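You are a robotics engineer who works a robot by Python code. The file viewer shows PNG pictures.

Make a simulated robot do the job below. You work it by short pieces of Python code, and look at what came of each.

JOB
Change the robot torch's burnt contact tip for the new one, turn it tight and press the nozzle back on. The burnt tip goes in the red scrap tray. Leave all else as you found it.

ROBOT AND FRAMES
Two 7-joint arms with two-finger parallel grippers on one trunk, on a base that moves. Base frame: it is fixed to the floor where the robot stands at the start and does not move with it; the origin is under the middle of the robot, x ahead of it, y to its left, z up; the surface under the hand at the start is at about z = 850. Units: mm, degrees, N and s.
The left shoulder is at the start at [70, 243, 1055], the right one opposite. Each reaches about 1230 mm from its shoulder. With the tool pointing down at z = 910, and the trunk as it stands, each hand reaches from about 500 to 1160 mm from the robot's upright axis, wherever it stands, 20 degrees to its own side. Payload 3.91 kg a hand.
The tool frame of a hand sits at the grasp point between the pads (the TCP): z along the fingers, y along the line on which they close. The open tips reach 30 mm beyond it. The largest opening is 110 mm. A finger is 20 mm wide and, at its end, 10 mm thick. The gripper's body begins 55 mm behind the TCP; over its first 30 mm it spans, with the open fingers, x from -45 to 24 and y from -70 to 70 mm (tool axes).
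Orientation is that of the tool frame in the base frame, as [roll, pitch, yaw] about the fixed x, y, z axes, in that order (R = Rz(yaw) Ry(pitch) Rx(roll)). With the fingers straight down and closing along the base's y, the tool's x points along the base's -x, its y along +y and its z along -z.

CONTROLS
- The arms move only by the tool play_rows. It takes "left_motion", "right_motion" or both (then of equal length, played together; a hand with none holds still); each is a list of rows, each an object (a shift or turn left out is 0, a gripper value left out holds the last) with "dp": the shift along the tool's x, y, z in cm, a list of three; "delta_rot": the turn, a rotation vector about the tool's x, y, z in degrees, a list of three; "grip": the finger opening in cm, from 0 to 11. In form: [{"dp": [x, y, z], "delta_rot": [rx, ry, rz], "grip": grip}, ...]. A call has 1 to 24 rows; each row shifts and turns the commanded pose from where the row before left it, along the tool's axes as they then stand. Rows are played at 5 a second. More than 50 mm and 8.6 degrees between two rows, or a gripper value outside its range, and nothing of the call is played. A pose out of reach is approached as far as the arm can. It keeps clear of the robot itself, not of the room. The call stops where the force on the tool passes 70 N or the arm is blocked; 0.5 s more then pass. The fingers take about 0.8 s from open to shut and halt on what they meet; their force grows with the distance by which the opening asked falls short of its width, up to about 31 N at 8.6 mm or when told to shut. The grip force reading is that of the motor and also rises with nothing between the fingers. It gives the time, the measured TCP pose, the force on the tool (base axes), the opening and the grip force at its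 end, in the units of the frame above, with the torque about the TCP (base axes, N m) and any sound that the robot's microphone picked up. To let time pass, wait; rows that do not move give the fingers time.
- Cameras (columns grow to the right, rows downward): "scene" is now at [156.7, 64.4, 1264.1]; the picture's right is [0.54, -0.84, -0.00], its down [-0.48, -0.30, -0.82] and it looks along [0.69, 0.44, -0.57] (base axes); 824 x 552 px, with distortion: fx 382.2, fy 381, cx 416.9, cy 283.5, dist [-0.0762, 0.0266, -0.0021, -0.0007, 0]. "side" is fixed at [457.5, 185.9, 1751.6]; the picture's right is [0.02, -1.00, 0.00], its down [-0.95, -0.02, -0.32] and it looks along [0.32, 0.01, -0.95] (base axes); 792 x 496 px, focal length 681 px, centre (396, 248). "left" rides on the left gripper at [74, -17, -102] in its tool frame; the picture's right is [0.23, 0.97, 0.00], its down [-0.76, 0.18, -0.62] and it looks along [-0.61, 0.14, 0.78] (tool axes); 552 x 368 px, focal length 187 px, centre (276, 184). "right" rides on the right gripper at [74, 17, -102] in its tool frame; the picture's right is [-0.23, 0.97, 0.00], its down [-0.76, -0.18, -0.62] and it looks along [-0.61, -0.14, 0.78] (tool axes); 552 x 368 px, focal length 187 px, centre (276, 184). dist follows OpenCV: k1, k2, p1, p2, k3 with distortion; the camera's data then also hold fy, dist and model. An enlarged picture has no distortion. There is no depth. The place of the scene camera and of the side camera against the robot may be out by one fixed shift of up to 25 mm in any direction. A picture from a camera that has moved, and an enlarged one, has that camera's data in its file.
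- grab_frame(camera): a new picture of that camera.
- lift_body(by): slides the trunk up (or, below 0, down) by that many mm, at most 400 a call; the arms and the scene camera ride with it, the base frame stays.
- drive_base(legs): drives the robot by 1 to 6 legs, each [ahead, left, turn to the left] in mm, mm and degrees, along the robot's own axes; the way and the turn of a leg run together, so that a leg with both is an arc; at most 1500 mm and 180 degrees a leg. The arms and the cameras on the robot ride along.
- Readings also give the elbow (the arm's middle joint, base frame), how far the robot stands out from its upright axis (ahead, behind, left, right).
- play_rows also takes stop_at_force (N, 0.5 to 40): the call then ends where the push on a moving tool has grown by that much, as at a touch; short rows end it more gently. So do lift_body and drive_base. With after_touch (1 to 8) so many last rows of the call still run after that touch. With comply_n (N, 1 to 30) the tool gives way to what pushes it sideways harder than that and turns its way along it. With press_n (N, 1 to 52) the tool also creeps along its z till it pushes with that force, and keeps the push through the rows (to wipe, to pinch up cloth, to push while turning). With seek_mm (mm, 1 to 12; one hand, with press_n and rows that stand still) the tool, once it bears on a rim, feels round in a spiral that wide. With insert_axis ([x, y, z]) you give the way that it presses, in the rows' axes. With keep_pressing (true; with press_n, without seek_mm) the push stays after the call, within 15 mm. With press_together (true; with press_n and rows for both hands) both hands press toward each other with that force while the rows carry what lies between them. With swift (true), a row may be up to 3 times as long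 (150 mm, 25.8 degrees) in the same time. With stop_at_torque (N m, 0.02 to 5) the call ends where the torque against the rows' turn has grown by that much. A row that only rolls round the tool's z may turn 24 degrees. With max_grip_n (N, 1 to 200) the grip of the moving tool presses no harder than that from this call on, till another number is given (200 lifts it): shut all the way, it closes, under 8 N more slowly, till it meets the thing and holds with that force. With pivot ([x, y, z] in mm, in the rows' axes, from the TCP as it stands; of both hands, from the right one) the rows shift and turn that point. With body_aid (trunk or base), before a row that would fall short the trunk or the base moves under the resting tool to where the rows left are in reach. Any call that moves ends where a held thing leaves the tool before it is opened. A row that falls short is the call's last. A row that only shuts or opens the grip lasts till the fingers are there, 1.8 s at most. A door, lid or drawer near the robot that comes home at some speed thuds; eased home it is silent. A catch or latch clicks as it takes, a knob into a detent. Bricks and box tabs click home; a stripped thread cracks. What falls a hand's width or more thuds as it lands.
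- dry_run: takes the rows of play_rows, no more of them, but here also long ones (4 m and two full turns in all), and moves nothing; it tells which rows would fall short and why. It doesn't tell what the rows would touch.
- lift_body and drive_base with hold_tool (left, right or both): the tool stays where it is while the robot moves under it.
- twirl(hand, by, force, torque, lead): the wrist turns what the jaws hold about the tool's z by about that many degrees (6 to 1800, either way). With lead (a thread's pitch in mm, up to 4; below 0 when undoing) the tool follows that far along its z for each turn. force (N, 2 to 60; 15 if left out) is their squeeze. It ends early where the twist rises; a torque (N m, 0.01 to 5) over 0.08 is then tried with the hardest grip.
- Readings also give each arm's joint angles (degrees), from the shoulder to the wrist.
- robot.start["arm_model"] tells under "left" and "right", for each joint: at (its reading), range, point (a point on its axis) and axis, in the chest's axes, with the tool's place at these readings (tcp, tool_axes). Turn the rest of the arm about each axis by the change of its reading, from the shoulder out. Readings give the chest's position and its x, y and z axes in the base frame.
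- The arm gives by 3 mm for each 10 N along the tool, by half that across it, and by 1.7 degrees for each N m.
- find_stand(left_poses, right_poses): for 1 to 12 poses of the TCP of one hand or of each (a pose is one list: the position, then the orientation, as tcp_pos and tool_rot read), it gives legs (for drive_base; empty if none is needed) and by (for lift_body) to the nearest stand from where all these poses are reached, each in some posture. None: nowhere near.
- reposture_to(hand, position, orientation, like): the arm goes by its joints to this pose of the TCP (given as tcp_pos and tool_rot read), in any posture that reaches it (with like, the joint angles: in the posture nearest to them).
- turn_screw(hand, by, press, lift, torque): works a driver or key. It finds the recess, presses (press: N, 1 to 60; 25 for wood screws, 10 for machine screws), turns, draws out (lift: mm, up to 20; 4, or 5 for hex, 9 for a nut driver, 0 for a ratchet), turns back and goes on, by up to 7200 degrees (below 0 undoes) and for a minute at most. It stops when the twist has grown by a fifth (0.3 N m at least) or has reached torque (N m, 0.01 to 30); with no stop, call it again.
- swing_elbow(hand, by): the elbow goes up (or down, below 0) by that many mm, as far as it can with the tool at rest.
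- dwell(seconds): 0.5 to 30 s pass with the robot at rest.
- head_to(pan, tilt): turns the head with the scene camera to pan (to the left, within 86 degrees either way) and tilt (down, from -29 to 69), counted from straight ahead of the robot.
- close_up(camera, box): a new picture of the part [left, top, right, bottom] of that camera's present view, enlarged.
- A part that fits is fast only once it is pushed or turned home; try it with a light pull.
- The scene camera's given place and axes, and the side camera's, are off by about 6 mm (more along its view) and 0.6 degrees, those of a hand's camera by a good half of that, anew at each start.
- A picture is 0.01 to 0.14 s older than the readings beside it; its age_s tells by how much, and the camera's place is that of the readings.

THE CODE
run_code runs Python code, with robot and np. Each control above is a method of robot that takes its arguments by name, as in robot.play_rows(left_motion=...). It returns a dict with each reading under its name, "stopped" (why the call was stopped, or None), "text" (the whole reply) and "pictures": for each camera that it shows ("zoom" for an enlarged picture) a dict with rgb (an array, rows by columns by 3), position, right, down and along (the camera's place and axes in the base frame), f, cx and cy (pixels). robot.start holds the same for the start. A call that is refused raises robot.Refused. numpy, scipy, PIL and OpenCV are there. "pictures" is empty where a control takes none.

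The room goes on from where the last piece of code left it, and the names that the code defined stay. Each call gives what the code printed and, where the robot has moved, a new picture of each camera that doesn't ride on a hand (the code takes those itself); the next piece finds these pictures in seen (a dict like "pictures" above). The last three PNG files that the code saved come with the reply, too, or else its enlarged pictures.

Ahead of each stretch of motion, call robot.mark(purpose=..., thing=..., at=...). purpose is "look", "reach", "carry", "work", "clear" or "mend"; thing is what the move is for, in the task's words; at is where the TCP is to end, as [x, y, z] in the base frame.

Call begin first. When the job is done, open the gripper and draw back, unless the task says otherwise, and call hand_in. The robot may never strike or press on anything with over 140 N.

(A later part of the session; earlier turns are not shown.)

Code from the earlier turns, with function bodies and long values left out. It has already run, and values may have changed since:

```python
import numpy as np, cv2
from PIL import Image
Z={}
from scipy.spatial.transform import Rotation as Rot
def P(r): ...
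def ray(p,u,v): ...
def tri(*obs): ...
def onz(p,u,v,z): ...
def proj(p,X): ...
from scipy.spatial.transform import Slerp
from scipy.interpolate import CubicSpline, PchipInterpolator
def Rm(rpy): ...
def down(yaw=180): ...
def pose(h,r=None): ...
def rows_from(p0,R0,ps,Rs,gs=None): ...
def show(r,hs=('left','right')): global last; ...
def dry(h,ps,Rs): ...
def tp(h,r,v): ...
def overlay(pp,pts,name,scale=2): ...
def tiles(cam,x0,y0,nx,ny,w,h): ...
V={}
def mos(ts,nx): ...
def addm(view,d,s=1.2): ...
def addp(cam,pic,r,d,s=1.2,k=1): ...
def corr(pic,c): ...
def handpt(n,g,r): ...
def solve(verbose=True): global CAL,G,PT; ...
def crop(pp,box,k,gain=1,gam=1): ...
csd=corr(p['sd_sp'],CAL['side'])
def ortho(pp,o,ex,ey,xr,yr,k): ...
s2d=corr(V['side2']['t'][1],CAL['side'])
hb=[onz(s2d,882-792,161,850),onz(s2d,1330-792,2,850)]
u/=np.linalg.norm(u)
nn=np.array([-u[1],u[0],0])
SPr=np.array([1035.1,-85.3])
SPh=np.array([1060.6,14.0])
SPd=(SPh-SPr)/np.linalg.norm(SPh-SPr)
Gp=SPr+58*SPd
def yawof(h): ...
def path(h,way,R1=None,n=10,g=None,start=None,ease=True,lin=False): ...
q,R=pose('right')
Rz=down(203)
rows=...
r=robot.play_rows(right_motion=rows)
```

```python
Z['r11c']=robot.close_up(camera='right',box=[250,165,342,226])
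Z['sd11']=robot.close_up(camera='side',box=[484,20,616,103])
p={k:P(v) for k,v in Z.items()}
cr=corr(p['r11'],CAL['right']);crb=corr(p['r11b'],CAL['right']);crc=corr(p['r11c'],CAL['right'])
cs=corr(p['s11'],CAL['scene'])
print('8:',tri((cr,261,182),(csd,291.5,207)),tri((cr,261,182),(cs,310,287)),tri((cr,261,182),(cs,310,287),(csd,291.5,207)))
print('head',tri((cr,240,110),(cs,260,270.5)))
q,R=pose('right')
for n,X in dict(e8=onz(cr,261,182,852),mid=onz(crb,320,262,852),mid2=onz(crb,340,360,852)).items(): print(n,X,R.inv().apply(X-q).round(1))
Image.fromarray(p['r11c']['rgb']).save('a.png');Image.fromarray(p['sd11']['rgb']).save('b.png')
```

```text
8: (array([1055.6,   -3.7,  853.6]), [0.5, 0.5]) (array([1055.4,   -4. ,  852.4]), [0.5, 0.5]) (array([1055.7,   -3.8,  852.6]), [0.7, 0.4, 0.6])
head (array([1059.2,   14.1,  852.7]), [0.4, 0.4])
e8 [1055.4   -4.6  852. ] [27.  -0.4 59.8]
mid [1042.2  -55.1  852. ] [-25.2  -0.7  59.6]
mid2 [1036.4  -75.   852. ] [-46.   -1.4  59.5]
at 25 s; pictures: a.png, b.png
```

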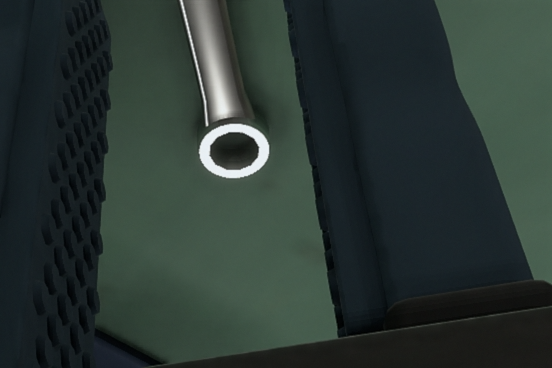

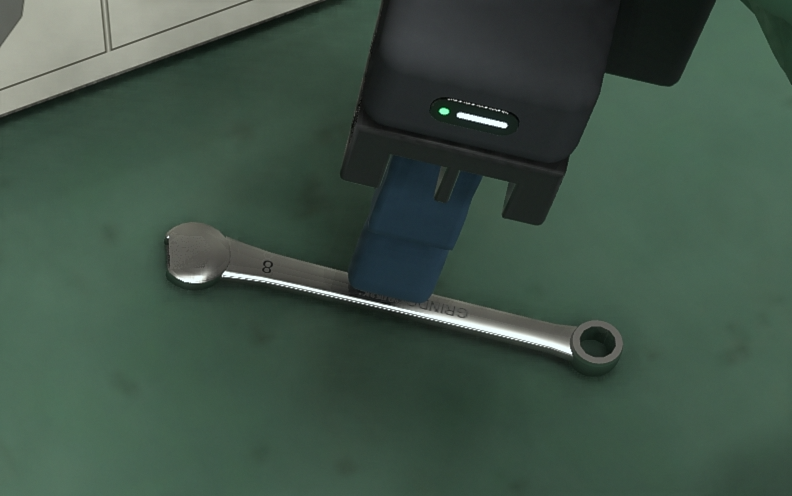

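```python
print('ring',tri((crc,234.5,151),(cs,557,363),(corr(p['sd11'],CAL['side']),597.5,342)))
Gp=np.array([1048.8,-29.3])
q,R=pose('right')
zs=[903,894,887,883,881.5,880.3,879.3,878.3,877.3,876.3,875.3]
rows=rows_from(q,R,[[*(q[:2]+(Gp-q[:2])*min(1,(i+1)/3)),z] for i,z in enumerate(zs)],[down(75.3)]*len(zs),[2.0,1.7]+[None]*9)
r=robot.play_rows(right_motion=rows,stop_at_force=2.5); show(r,['right'])
R12=r
Z['r12']=robot.close_up(camera='right',box=[230,120,322,181])
Z['s12']=robot.close_up(camera='scene',box=[606,200,744,292])
```

```text
ring (array([1034.1,  -85.2,  855.5]), [0.8, 0.6, 0.5])
stopped: stopped in row 8 (right hand): the force on the tool changed by as much as was asked; the commanded pose now lies on the row's line, as far along as the tool got clock 28.0
right [1048.3, -29.2, 881.4] [180.0, 0.3, 75.3] F [-0.5, -0.2, 0.3] T [0.03, -0.01, 0.01] w 16.9 gf 0.2 q [94.0, 9.0, -96.6, 44.6, -83.4, 88.2, -40.1]
at 28 s; pictures: scene, side, 093_zoom.png, 094_zoom.png
```

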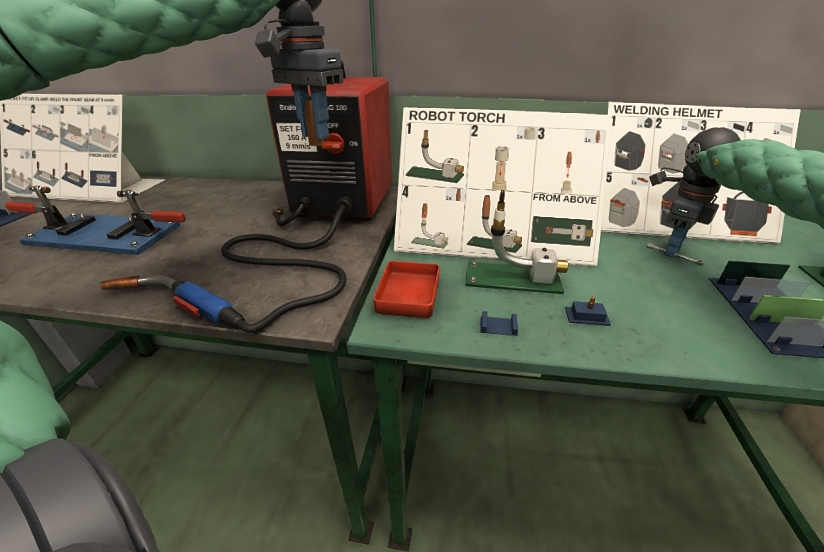

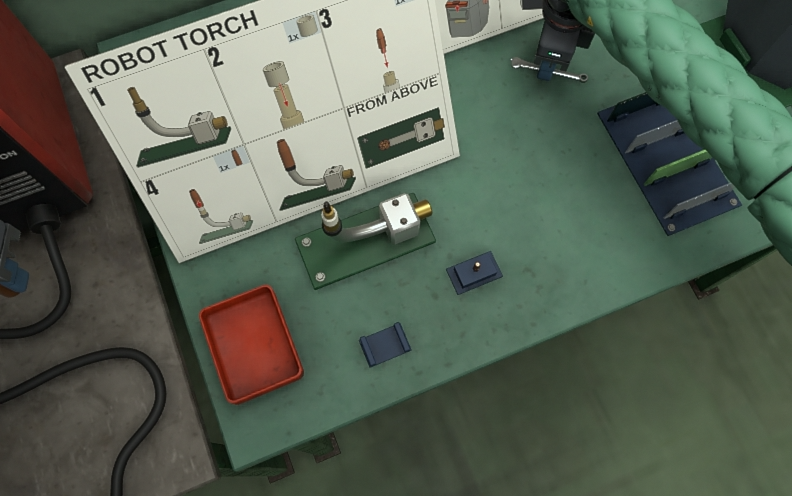

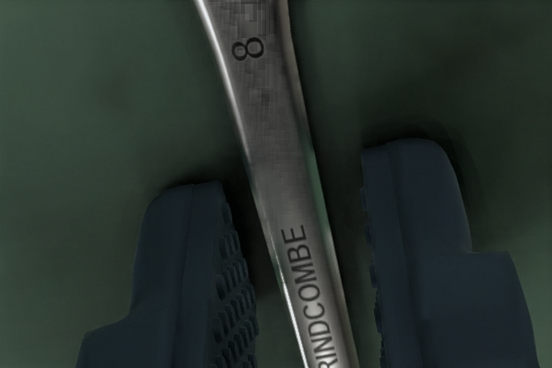

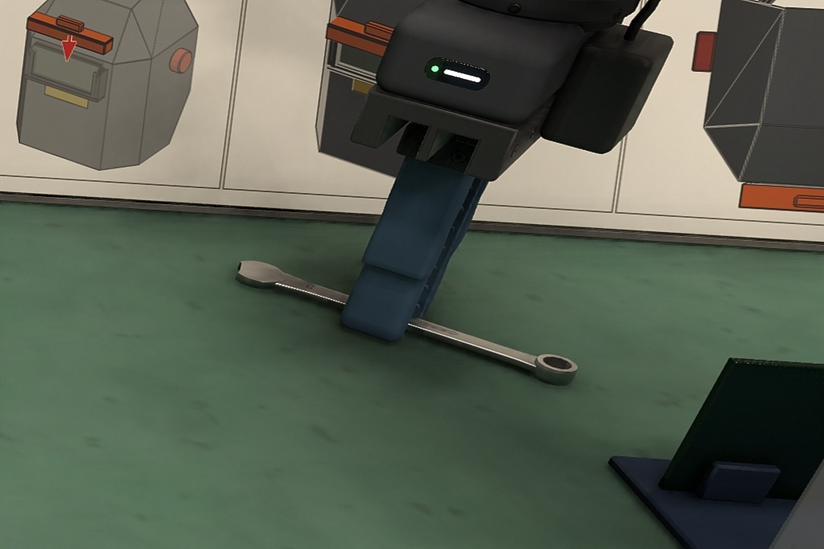

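```python
r=robot.play_rows(right_motion=[{'dp':[0,0,0.12]},{'grip':0},{},{}]); show(r,['right']); print(r['right_mean force'])
R13=r
Z['r13']=robot.close_up(camera='right',box=[230,120,322,181])
Z['s13']=robot.close_up(camera='scene',box=[606,200,744,292])
Z['sd13']=robot.close_up(camera='side',box=[484,20,616,103])
```

```text
stopped: None clock 29.0
right [1048.3, -28.9, 879.9] [179.6, 0.0, 75.3] F [-1.1, -0.2, 2.8] T [0.02, 0.05, 0.03] w 8.0 gf 31.1 q [93.9, 9.1, -96.5, 44.8, -83.4, 87.8, -39.9]
[-0.9, -0.44, 3.26]
at 29 s; pictures: scene, side, 097_zoom.png, 098_zoom.png, 099_zoom.png
```

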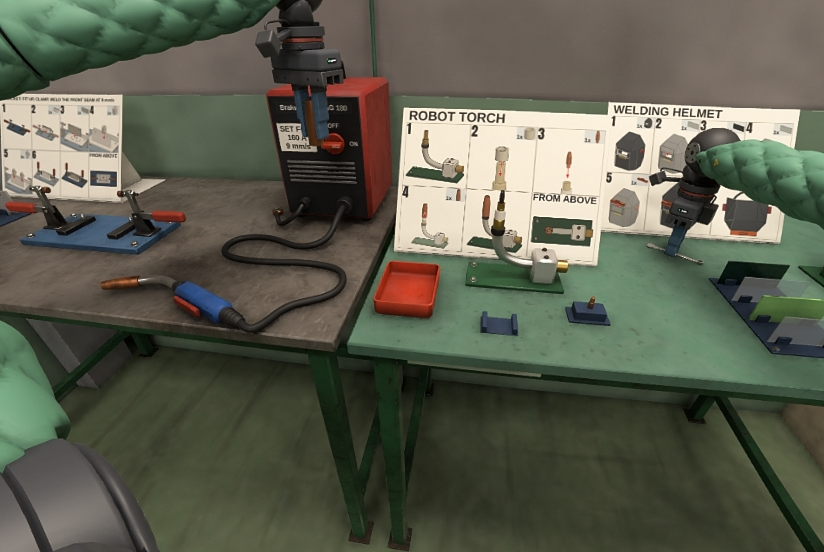

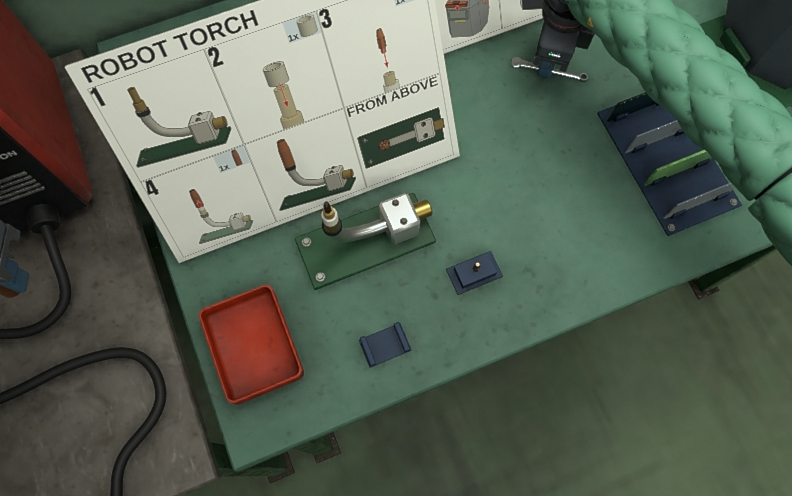

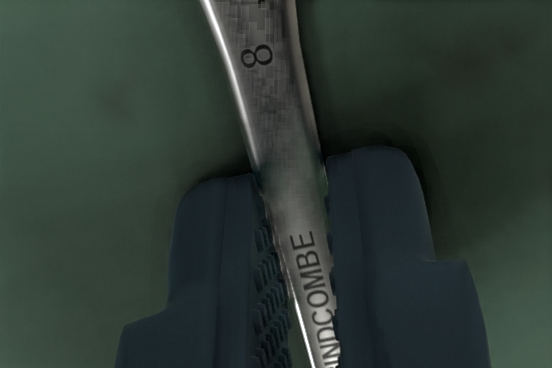

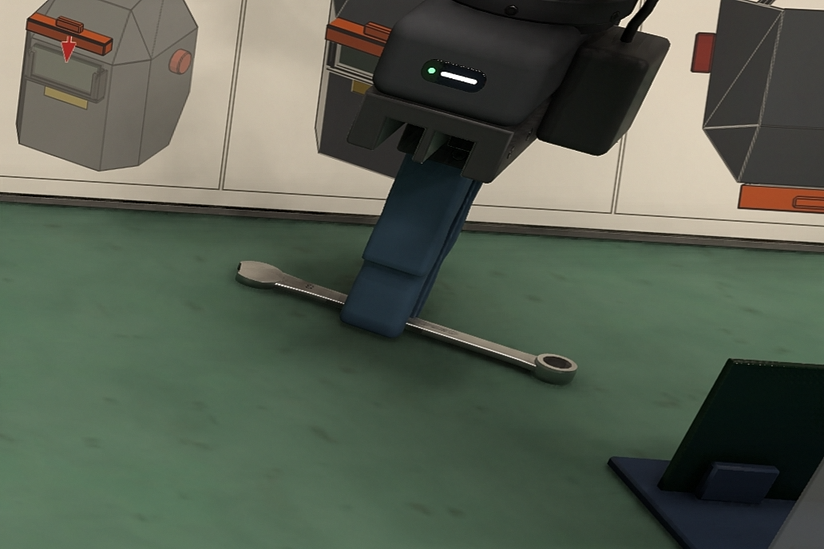

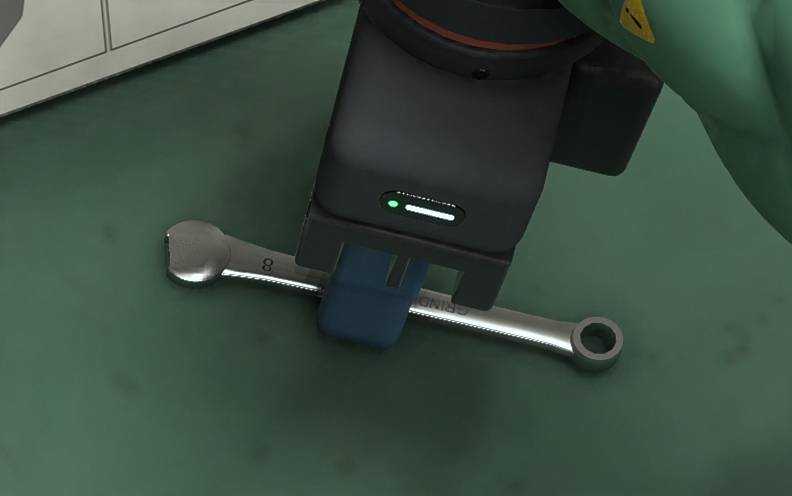

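```python
p={k:P(v) for k,v in Z.items()}
rg=tri((corr(p['s13'],CAL['scene']),556.5,362.5),(corr(p['sd13'],CAL['side']),598,338.5))
q,R=pose('right'); SP_home=(q.copy(),R); print(rg,R.inv().apply(rg[0]-q))
RING=np.array([-58.0,0.5,24.0])
def tcp_for(ring_xy,yaw,ringv): 
    return np.array(ring_xy)-down(yaw).apply(ringv)[:2]
AX=np.array([753.0,269.2])
T1=tcp_for(AX,53,RING); print(T1)
robot.mark(purpose='carry',thing='8 mm spanner',at=[*T1,1036])
rows=path('right',[[1047,-29,905],[990,-20,980],[880,85,1062],[803,265,1086],[*T1,1066]],down(53),n=16)
r=robot.play_rows(right_motion=rows); show(r,['right'])
R14=r
Z['r14']=robot.close_up(camera='right',box=[230,120,322,181])
Z['s14']=robot.close_up(camera='scene',box=[430,150,568,242])
Z['sd14']=robot.close_up(camera='side',box=[250,160,382,243])
```

```text
(array([1036.1,  -85.4,  854.2]), [0.0, 0.0]) [-57.74647496   2.35717708  25.71708277]
[787.50595359 315.82176709]
stopped: None clock 33.2
right [789.1, 318.0, 1063.9] [179.9, 0.1, 52.9] F [0.6, 1.1, 0.2] T [0.01, 0.02, 0.01] w 8.0 gf 30.6 q [107.1, -6.2, -90.9, 63.9, -74.0, 94.5, 17.8]
at 33 s; pictures: scene, side, 102_zoom.png, 103_zoom.png, 104_zoom.png
```

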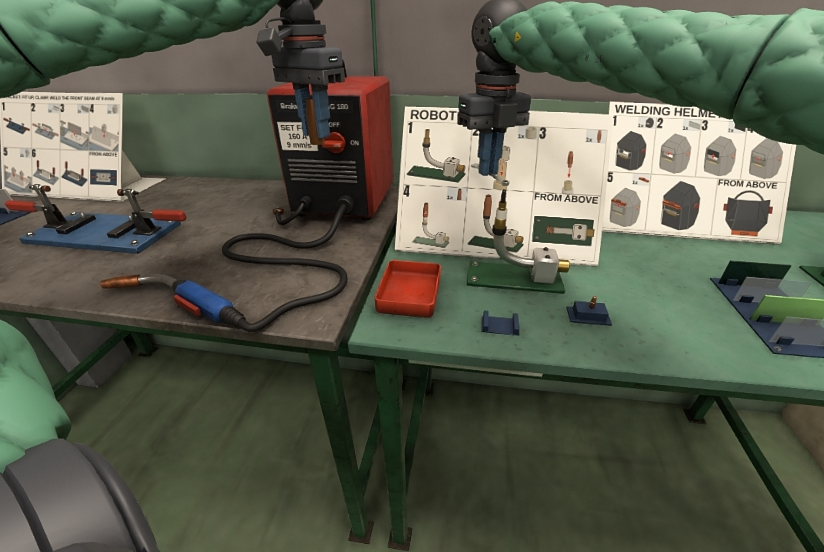

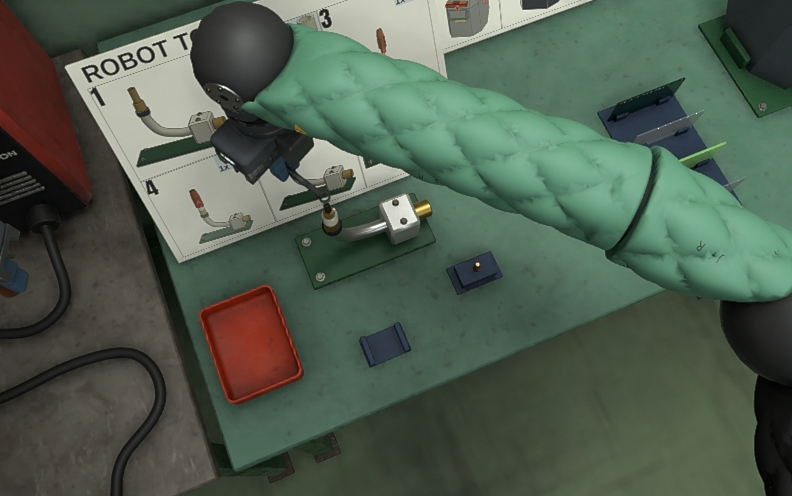

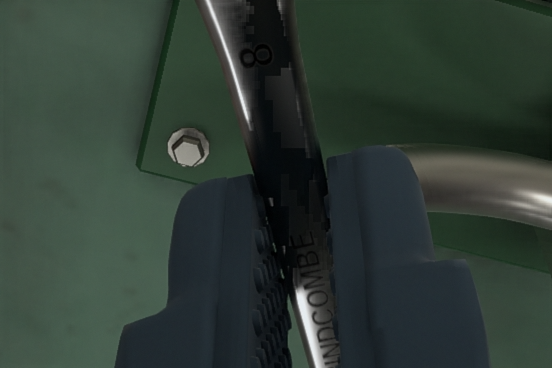

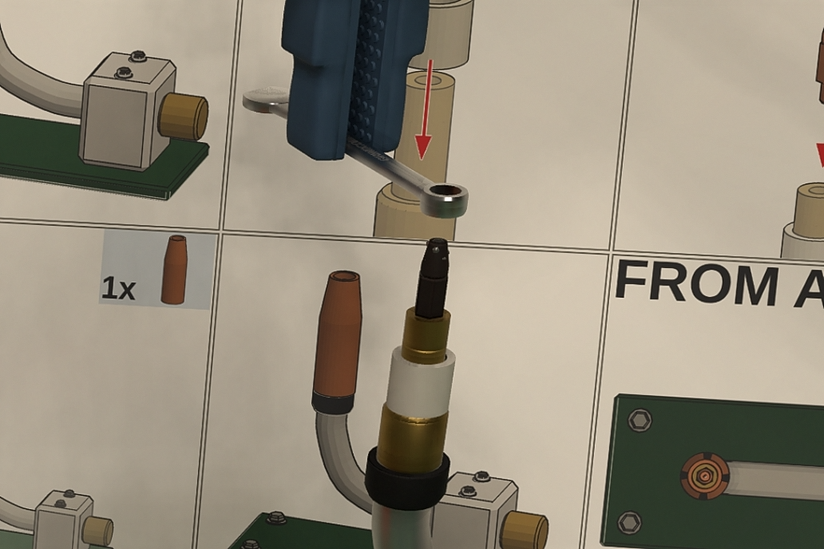

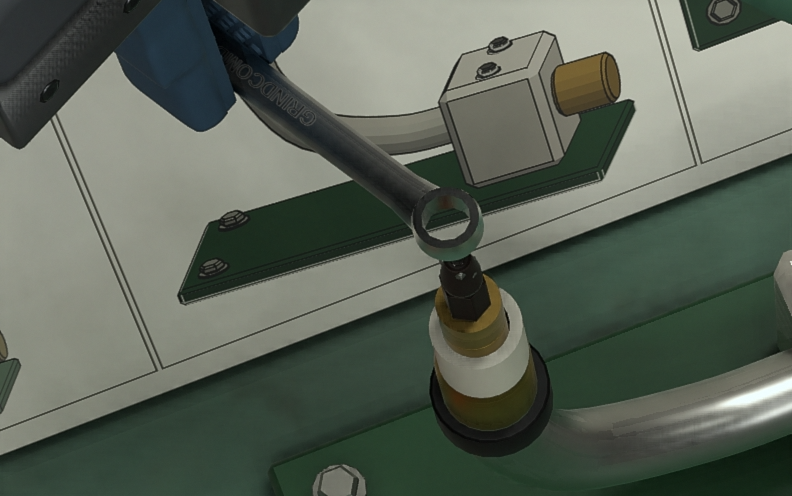

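```python
p={k:P(v) for k,v in Z.items()}
Image.fromarray(np.hstack([crop(p['s14'],(395,170,485,280),8,1.2,0.7),crop(p['sd14'],(405,178,495,288),8,1.3,0.7)])).save('a.png')
for k in('sd6','sd14'): print(p[k]['cx'],p[k]['cy'],p[k]['f'])
```

```text
754.6 436.2 4071.8
874.1 525.9 4071.8
at 33 s; pictures: a.png
```

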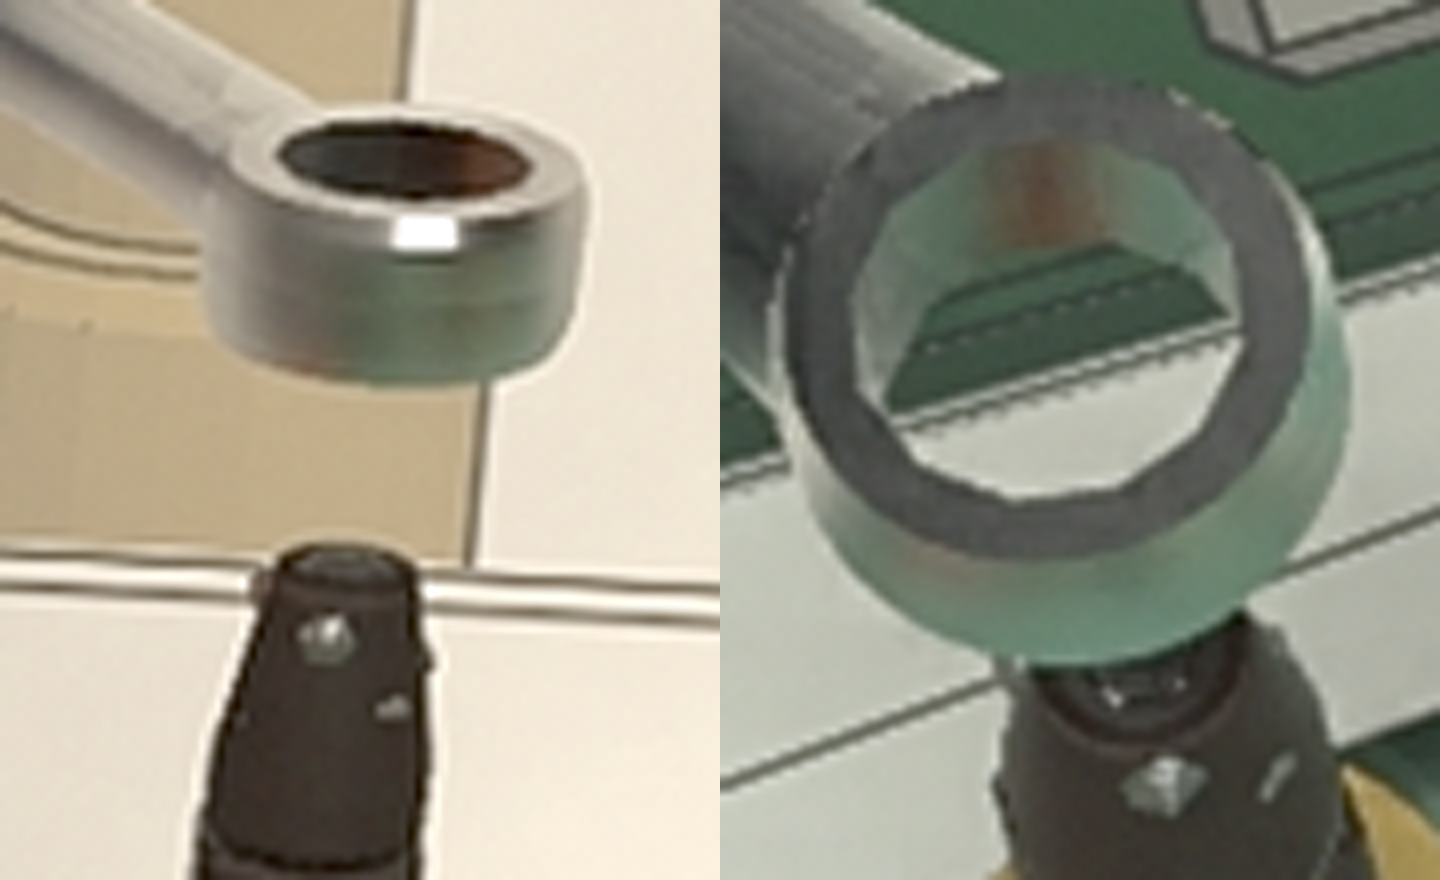

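```python
cs=corr(p['s14'],CAL['scene']);cd=corr(p['sd14'],CAL['side'])
def cp(u,v,x0,y0,k,off=0): return (x0+(u-off+0.5)/k-0.5,y0+(v+0.5)/k-0.5)
rg=tri((cs,*cp(404,160,395,170,8)),(cd,*cp(1048,319,405,178,8,720)))
bt=tri((cs,*cp(349,564,395,170,8)),(cd,*cp(1142,652,405,178,8,720)))
print(rg,bt,rg[0]-bt[0]); q,R=pose('right'); print(R.inv().apply(rg[0]-q))
print('bt from sd6',tri((cs,*cp(349,564,395,170,8)),(corr(p['sd6'],CAL['side']),337.5,169)))
hd=tri((cs,266,95),(cs,266,95.01)) if False else None
print('head on ray', [ (z,R.inv().apply(onz(cs,266,95.5,z)-q).round(1)) for z in (1036,1037,1038)])
```

```text
(array([ 754.9,  269.8, 1040.4]), [0.1, 0.1]) (array([ 752.2,  268.9, 1026.5]), [0.1, 0.1]) [ 2.7  0.9 13.9]
[-59.03215336   1.7560568   23.60616729]
bt from sd6 (array([ 752.3,  268.9, 1026.5]), [0.1, 0.1])
head on ray [(1036, array([46.8,  0.2, 27.8])), (1037, array([44.1, -1.4, 26.8])), (1038, array([41.3, -2.9, 25.8]))]
at 33 s; pictures: none, as the robot has not moved
```

```python
robot.mark(purpose='work',thing='burnt contact tip',at=[786.4,317.1,1036])
q,R=pose('right')
ps=[q+[-1.8,-0.6,-2],q+[-2.7,-0.9,-5],q+[-2.7,-0.9,-8],q+[-2.7,-0.9,-10.5]]
r=robot.play_rows(right_motion=rows_from(q,R,ps,[R]*4),stop_at_force=2.5); show(r,['right'])
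R15=r
Z['s15']=robot.close_up(camera='scene',box=[430,150,568,242])
Z['sd15']=robot.close_up(camera='side',box=[250,160,382,243])
p={k:P(v) for k,v in Z.items()}
Image.fromarray(np.hstack([crop(p['s15'],(390,205,480,315),8,1.2,0.7),crop(p['sd15'],(410,215,500,325),8,1.3,0.7)])).save('a.png')
```

```text
stopped: None clock 34.3
right [786.0, 315.0, 1054.1] [179.9, 0.1, 52.9] F [-0.2, -0.3, -0.1] T [0.0, -0.01, -0.01] w 8.0 gf 30.6 q [106.6, -5.7, -91.1, 65.1, -74.3, 93.9, 18.4]
at 34 s; pictures: scene, side, a.png
```

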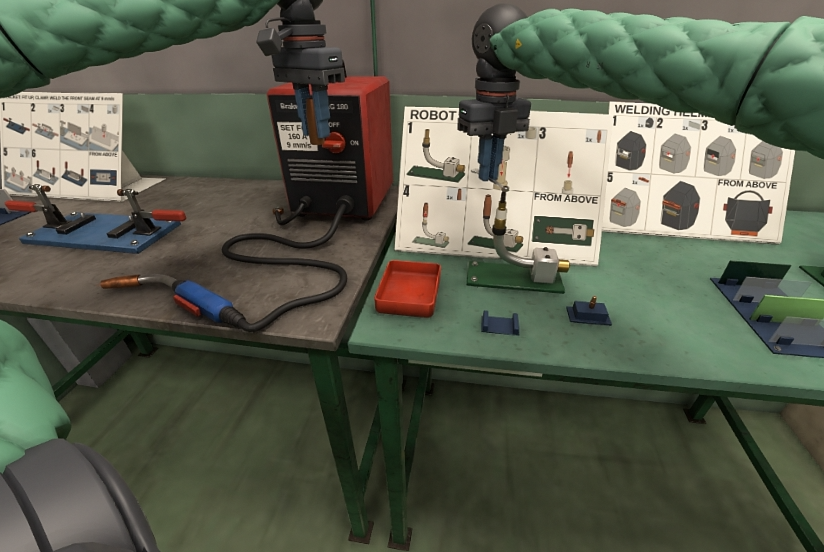

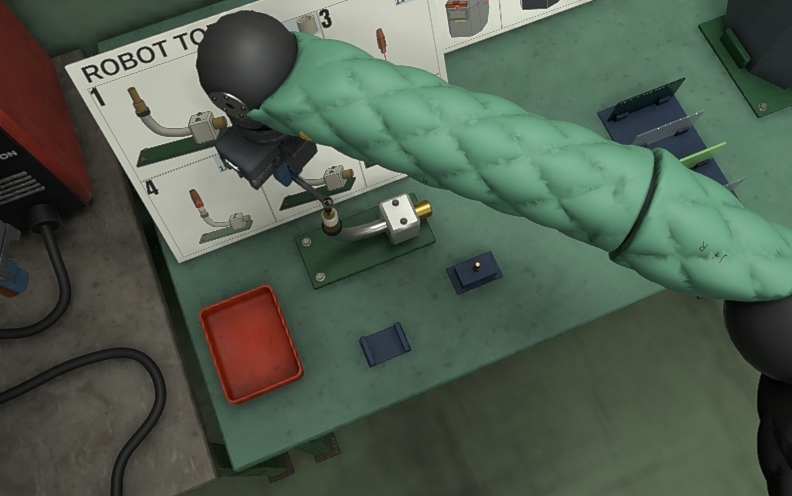

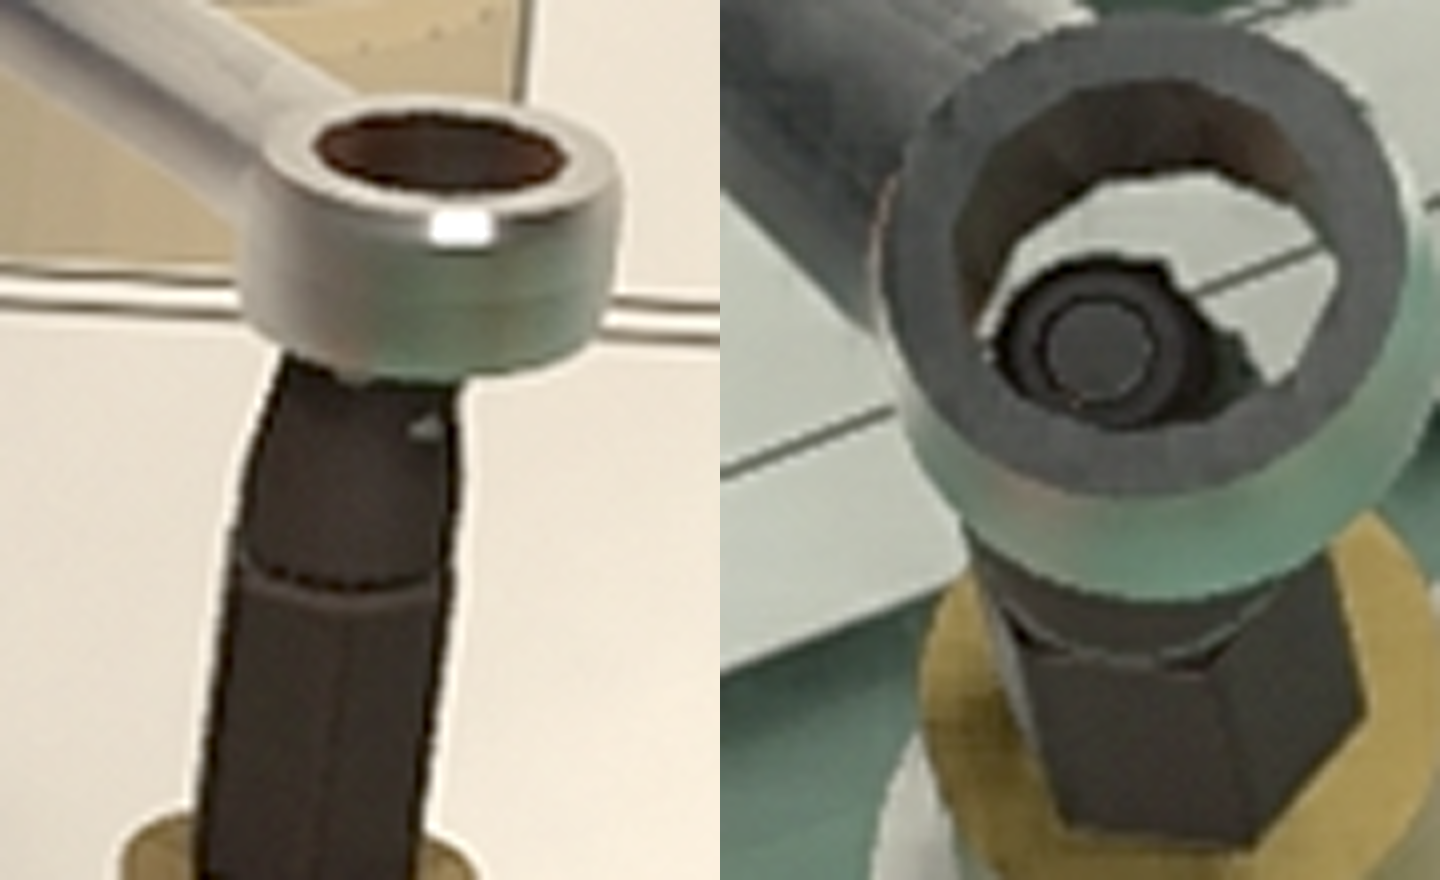

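```python
def shift_between(pa,pb,box):
    a=cv2.cvtColor(pa['rgb'],cv2.COLOR_RGB2GRAY).astype('f4');b=cv2.cvtColor(pb['rgb'],cv2.COLOR_RGB2GRAY).astype('f4')
    t=a[box[1]:box[3],box[0]:box[2]];m=30
    x0=max(box[0]-m,0);y0=max(box[1]-m,0)
    res=cv2.matchTemplate(b[y0:box[3]+m,x0:box[2]+m],t,cv2.TM_CCOEFF_NORMED)
    j,i=np.unravel_index(res.argmax(),res.shape)
    sp=lambda a,b,c:0.5*(a-c)/(a-2*b+c)
    return np.array([i+sp(*res[j,i-1:i+2])+x0-box[0],j+sp(*res[j-1:j+2,i])+y0-box[1]]),res.max()
TB=(360,340,470,515)
def ring_off(sk,dk,su,du):
    sh,sc_=shift_between(p['s14'],p[sk],TB)
    cs=corr(p['s14'],CAL['scene']);cd=corr(p[dk],CAL['side'])
    rg=tri((cs,*(np.array(su)-sh)),(cd,*du))
    print('shift',sh.round(2),round(float(sc_),3),'ring',rg,'off',(rg[0]-[752.25,268.9,1026.5]).round(2))
    return rg[0]-[752.25,268.9,1026.5]
off=ring_off('s15','sd15',cp(443,152,390,205,8),cp(1145,256,410,215,8,720))
print(tri((cs,*cp(349,564,395,170,8)),(corr(p['sd15'],CAL['side']),*cp(1099,346,410,215,8,720))))
```

```text
shift [-0.97 -0.05] 0.998 ring (array([ 752.7,  267.4, 1031.5]), [0.1, 0.1]) off [ 0.45 -1.5   5.  ]
(array([ 752.5,  269. , 1026.4]), [0.1, 0.1])
at 34 s; pictures: none, as the robot has not moved
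```

```python
q,R=pose('right')
ps=[q+[-0.3,1.5,-1]]+[q+[-0.3,1.5,-z] for z in (3,5,7,8.5,10,11.5,13,15,17,19)]
r=robot.play_rows(right_motion=rows_from(q,R,ps,[R]*len(ps)),stop_at_force=2.5); show(r,['right'])
def look2(tag,sbox=(385,215,475,325),dbox=(415,225,505,335)):
    global p
    Z['s'+tag]=robot.close_up(camera='scene',box=[430,150,568,242])
    Z['sd'+tag]=robot.close_up(camera='side',box=[250,160,382,243])
    p={k:P(v) for k,v in Z.items()}
    Image.fromarray(np.hstack([p['s'+tag]['rgb'][:496,200:600],p['sd'+tag]['rgb']])).save('b.png')
    Image.fromarray(np.hstack([crop(p['s'+tag],sbox,8,1.2,0.7),crop(p['sd'+tag],dbox,8,1.3,0.7)])).save('a.png')
R16=r; look2('16',(385,230,475,340),(420,240,510,350))
```

```text
stopped: stopped in row 5 (right hand): the force on the tool changed by as much as was asked; the commanded pose now lies on the row's line, as far along as the tool got clock 35.9
right [786.0, 316.3, 1049.3] [179.9, 0.0, 52.9] F [1.0, 1.2, -0.6] T [0.01, -0.05, 0.0] w 8.0 gf 31.2 q [106.3, -5.7, -91.3, 65.4, -74.5, 93.5, 18.5]
at 36 s; pictures: scene, side, b.png, a.png
```

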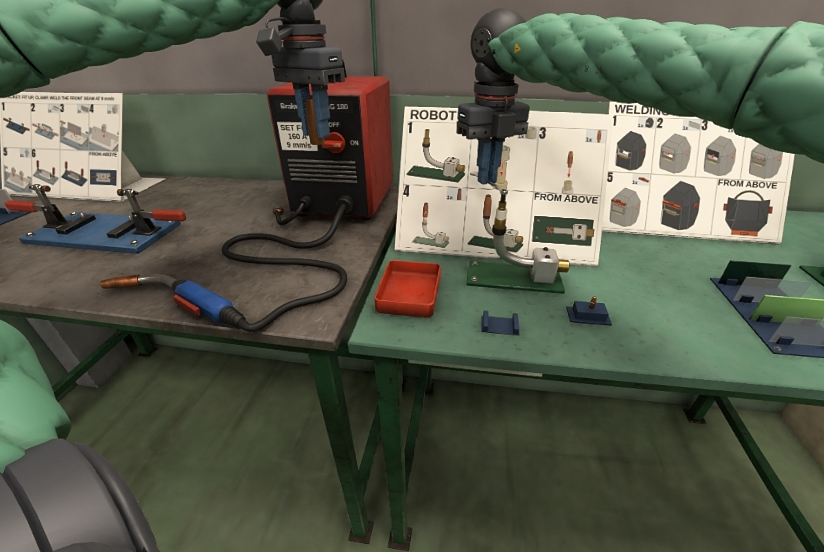

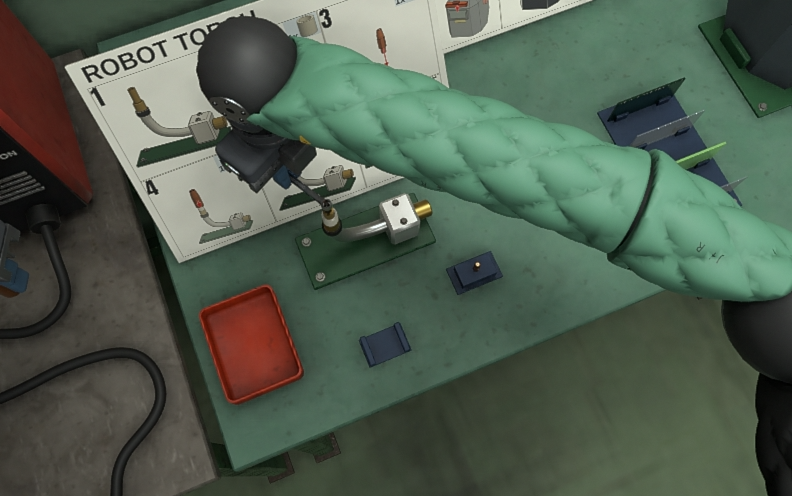

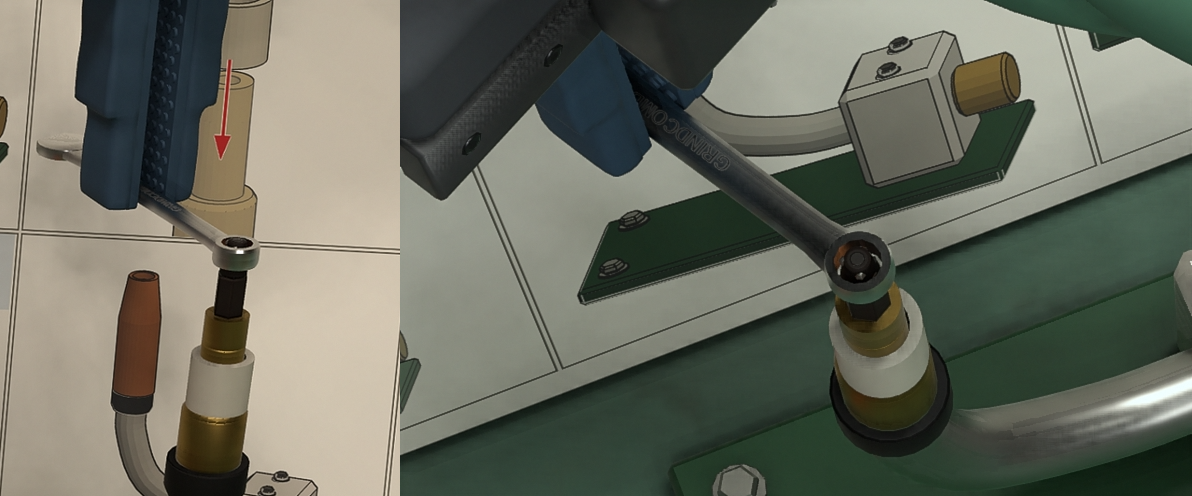

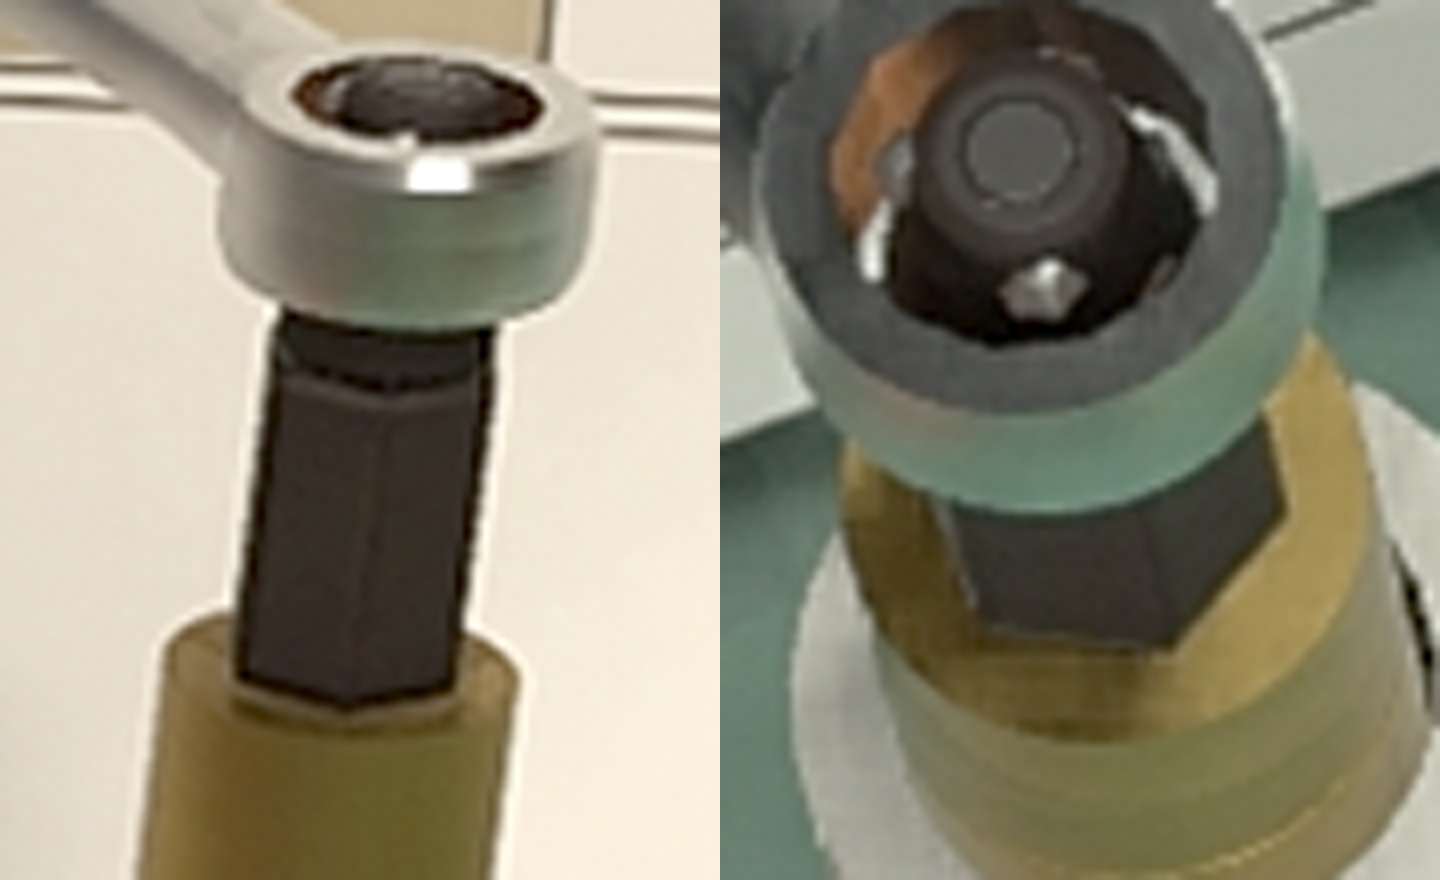

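```python
q,R=pose('right')
ps=[q+[0.3,0.3,-z] for z in (1,2.2,3.4,4.6,5.8,7,8.5,10,12,13.5)]
r=robot.play_rows(right_motion=rows_from(q,R,ps,[R]*len(ps)),stop_at_force=3); show(r,['right'])
R17=r; look2('17',(385,230,475,340),(420,240,510,350))
```

```text
stopped: stopped in row 3 (right hand): the force on the tool changed by as much as was asked; the commanded pose now lies on the row's line, as far along as the tool got clock 37.0
right [786.1, 316.2, 1049.1] [179.9, 0.0, 52.9] F [1.5, 0.9, 0.2] T [0.07, -0.01, 0.05] w 8.0 gf 30.3 q [106.3, -5.7, -91.3, 65.4, -74.5, 93.5, 18.5]
at 37 s; pictures: scene, side, b.png, a.png
```

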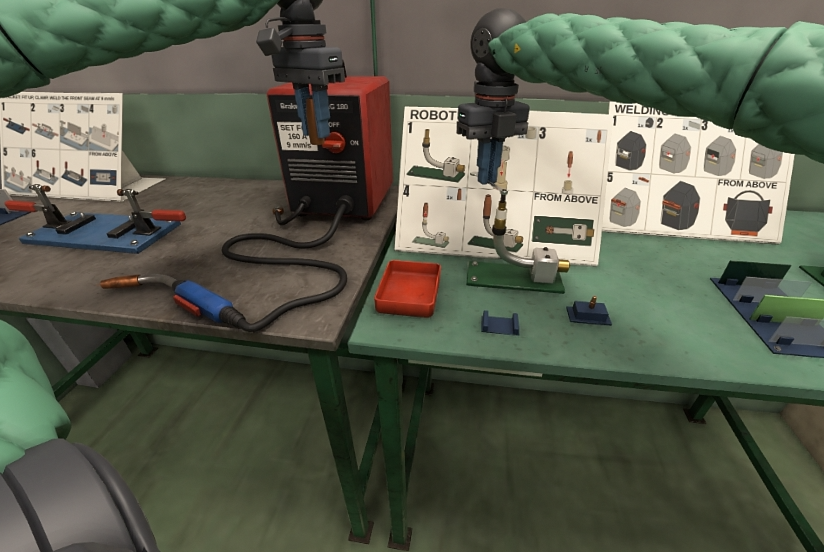

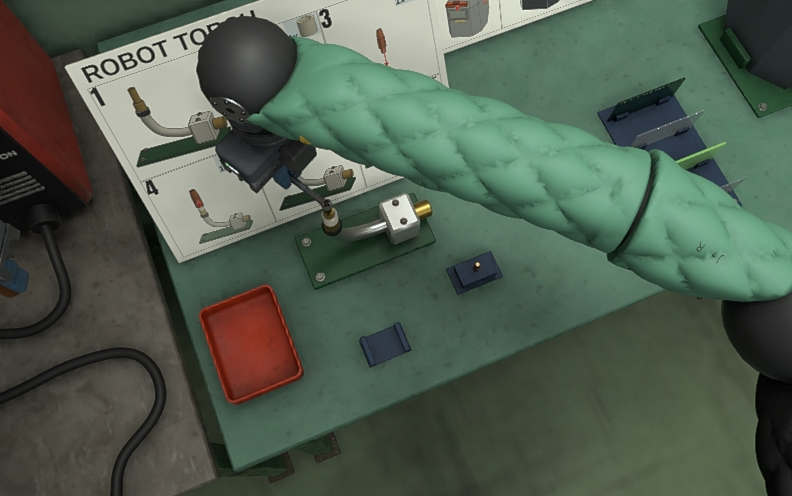

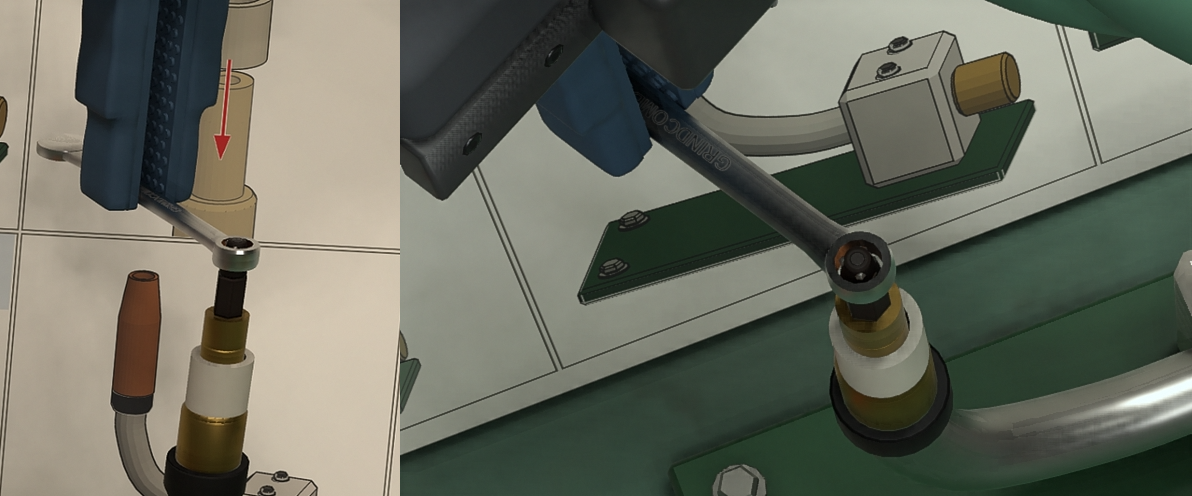

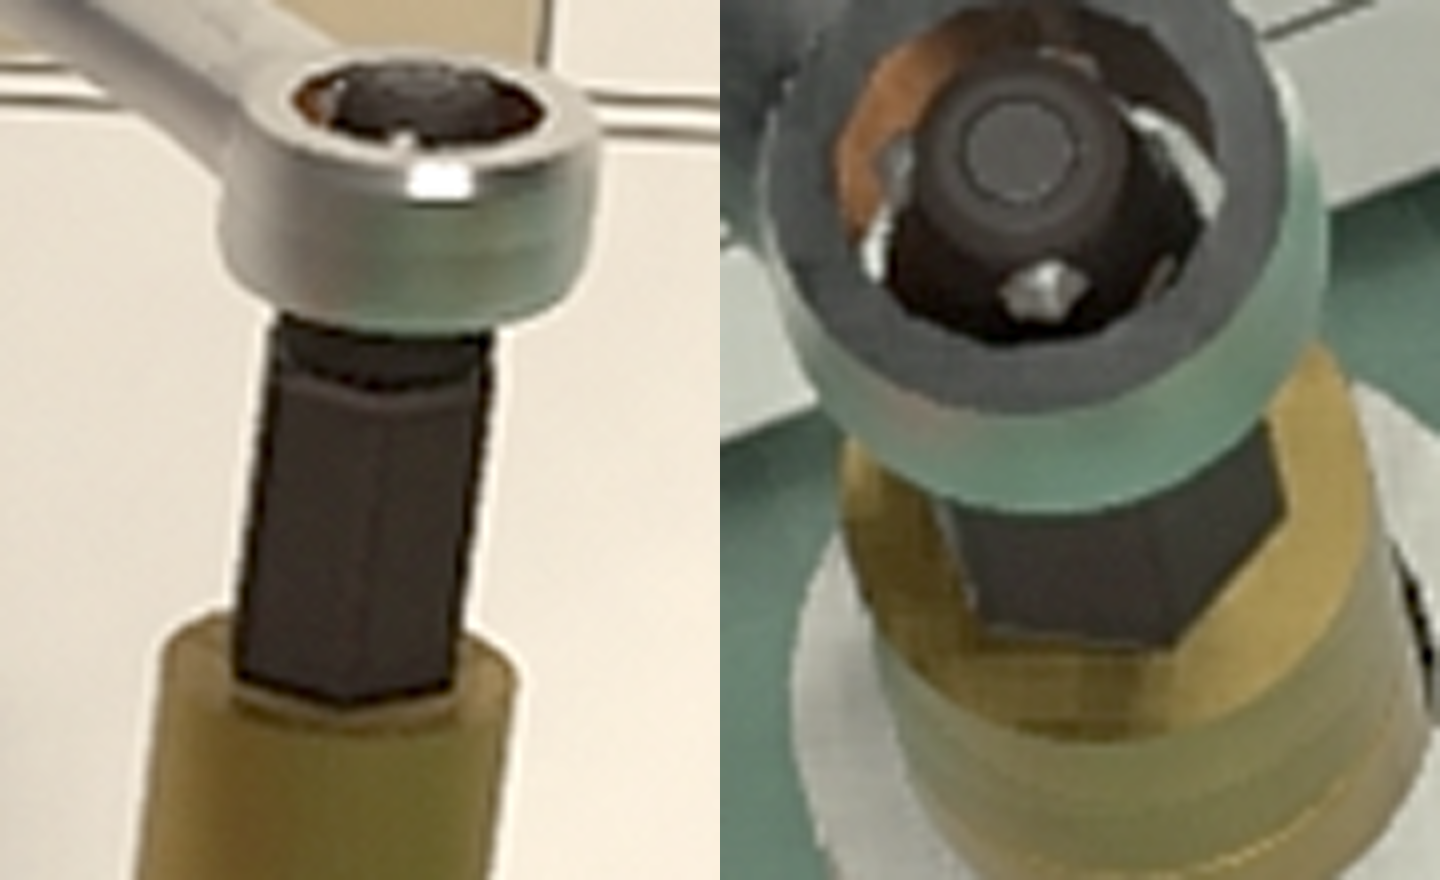

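```python
q,R=pose('right')
rows=rows_from(q,R,[q+[0.45,0.3,0]],[R])+[{}]*7
r=robot.play_rows(right_motion=rows,press_n=2); show(r,['right']); print(r.get('right_mean force')); print([l for l in r['text'].split('\n') if not l.startswith(('left_','right_','chest','trunk','robot','stands','head','clock'))])
R18=r; Z['r18']=robot.close_up(camera='right',box=[230,120,322,181]); look2('18',(385,230,475,340),(420,235,510,345))
```

```text
stopped: None clock 38.9
right [786.8, 316.7, 1044.3] [180.0, 0.2, 52.7] F [0.5, 0.0, -0.8] T [-0.02, 0.01, -0.01] w 8.0 gf 31.1 q [106.0, -5.8, -91.5, 65.3, -74.6, 93.5, 18.6]
[-0.28, -0.21, -0.1]
["right joints allow a turn about the tool's z of: [160.0, -190.0]"]
at 39 s; pictures: scene, side, b.png, a.png
```

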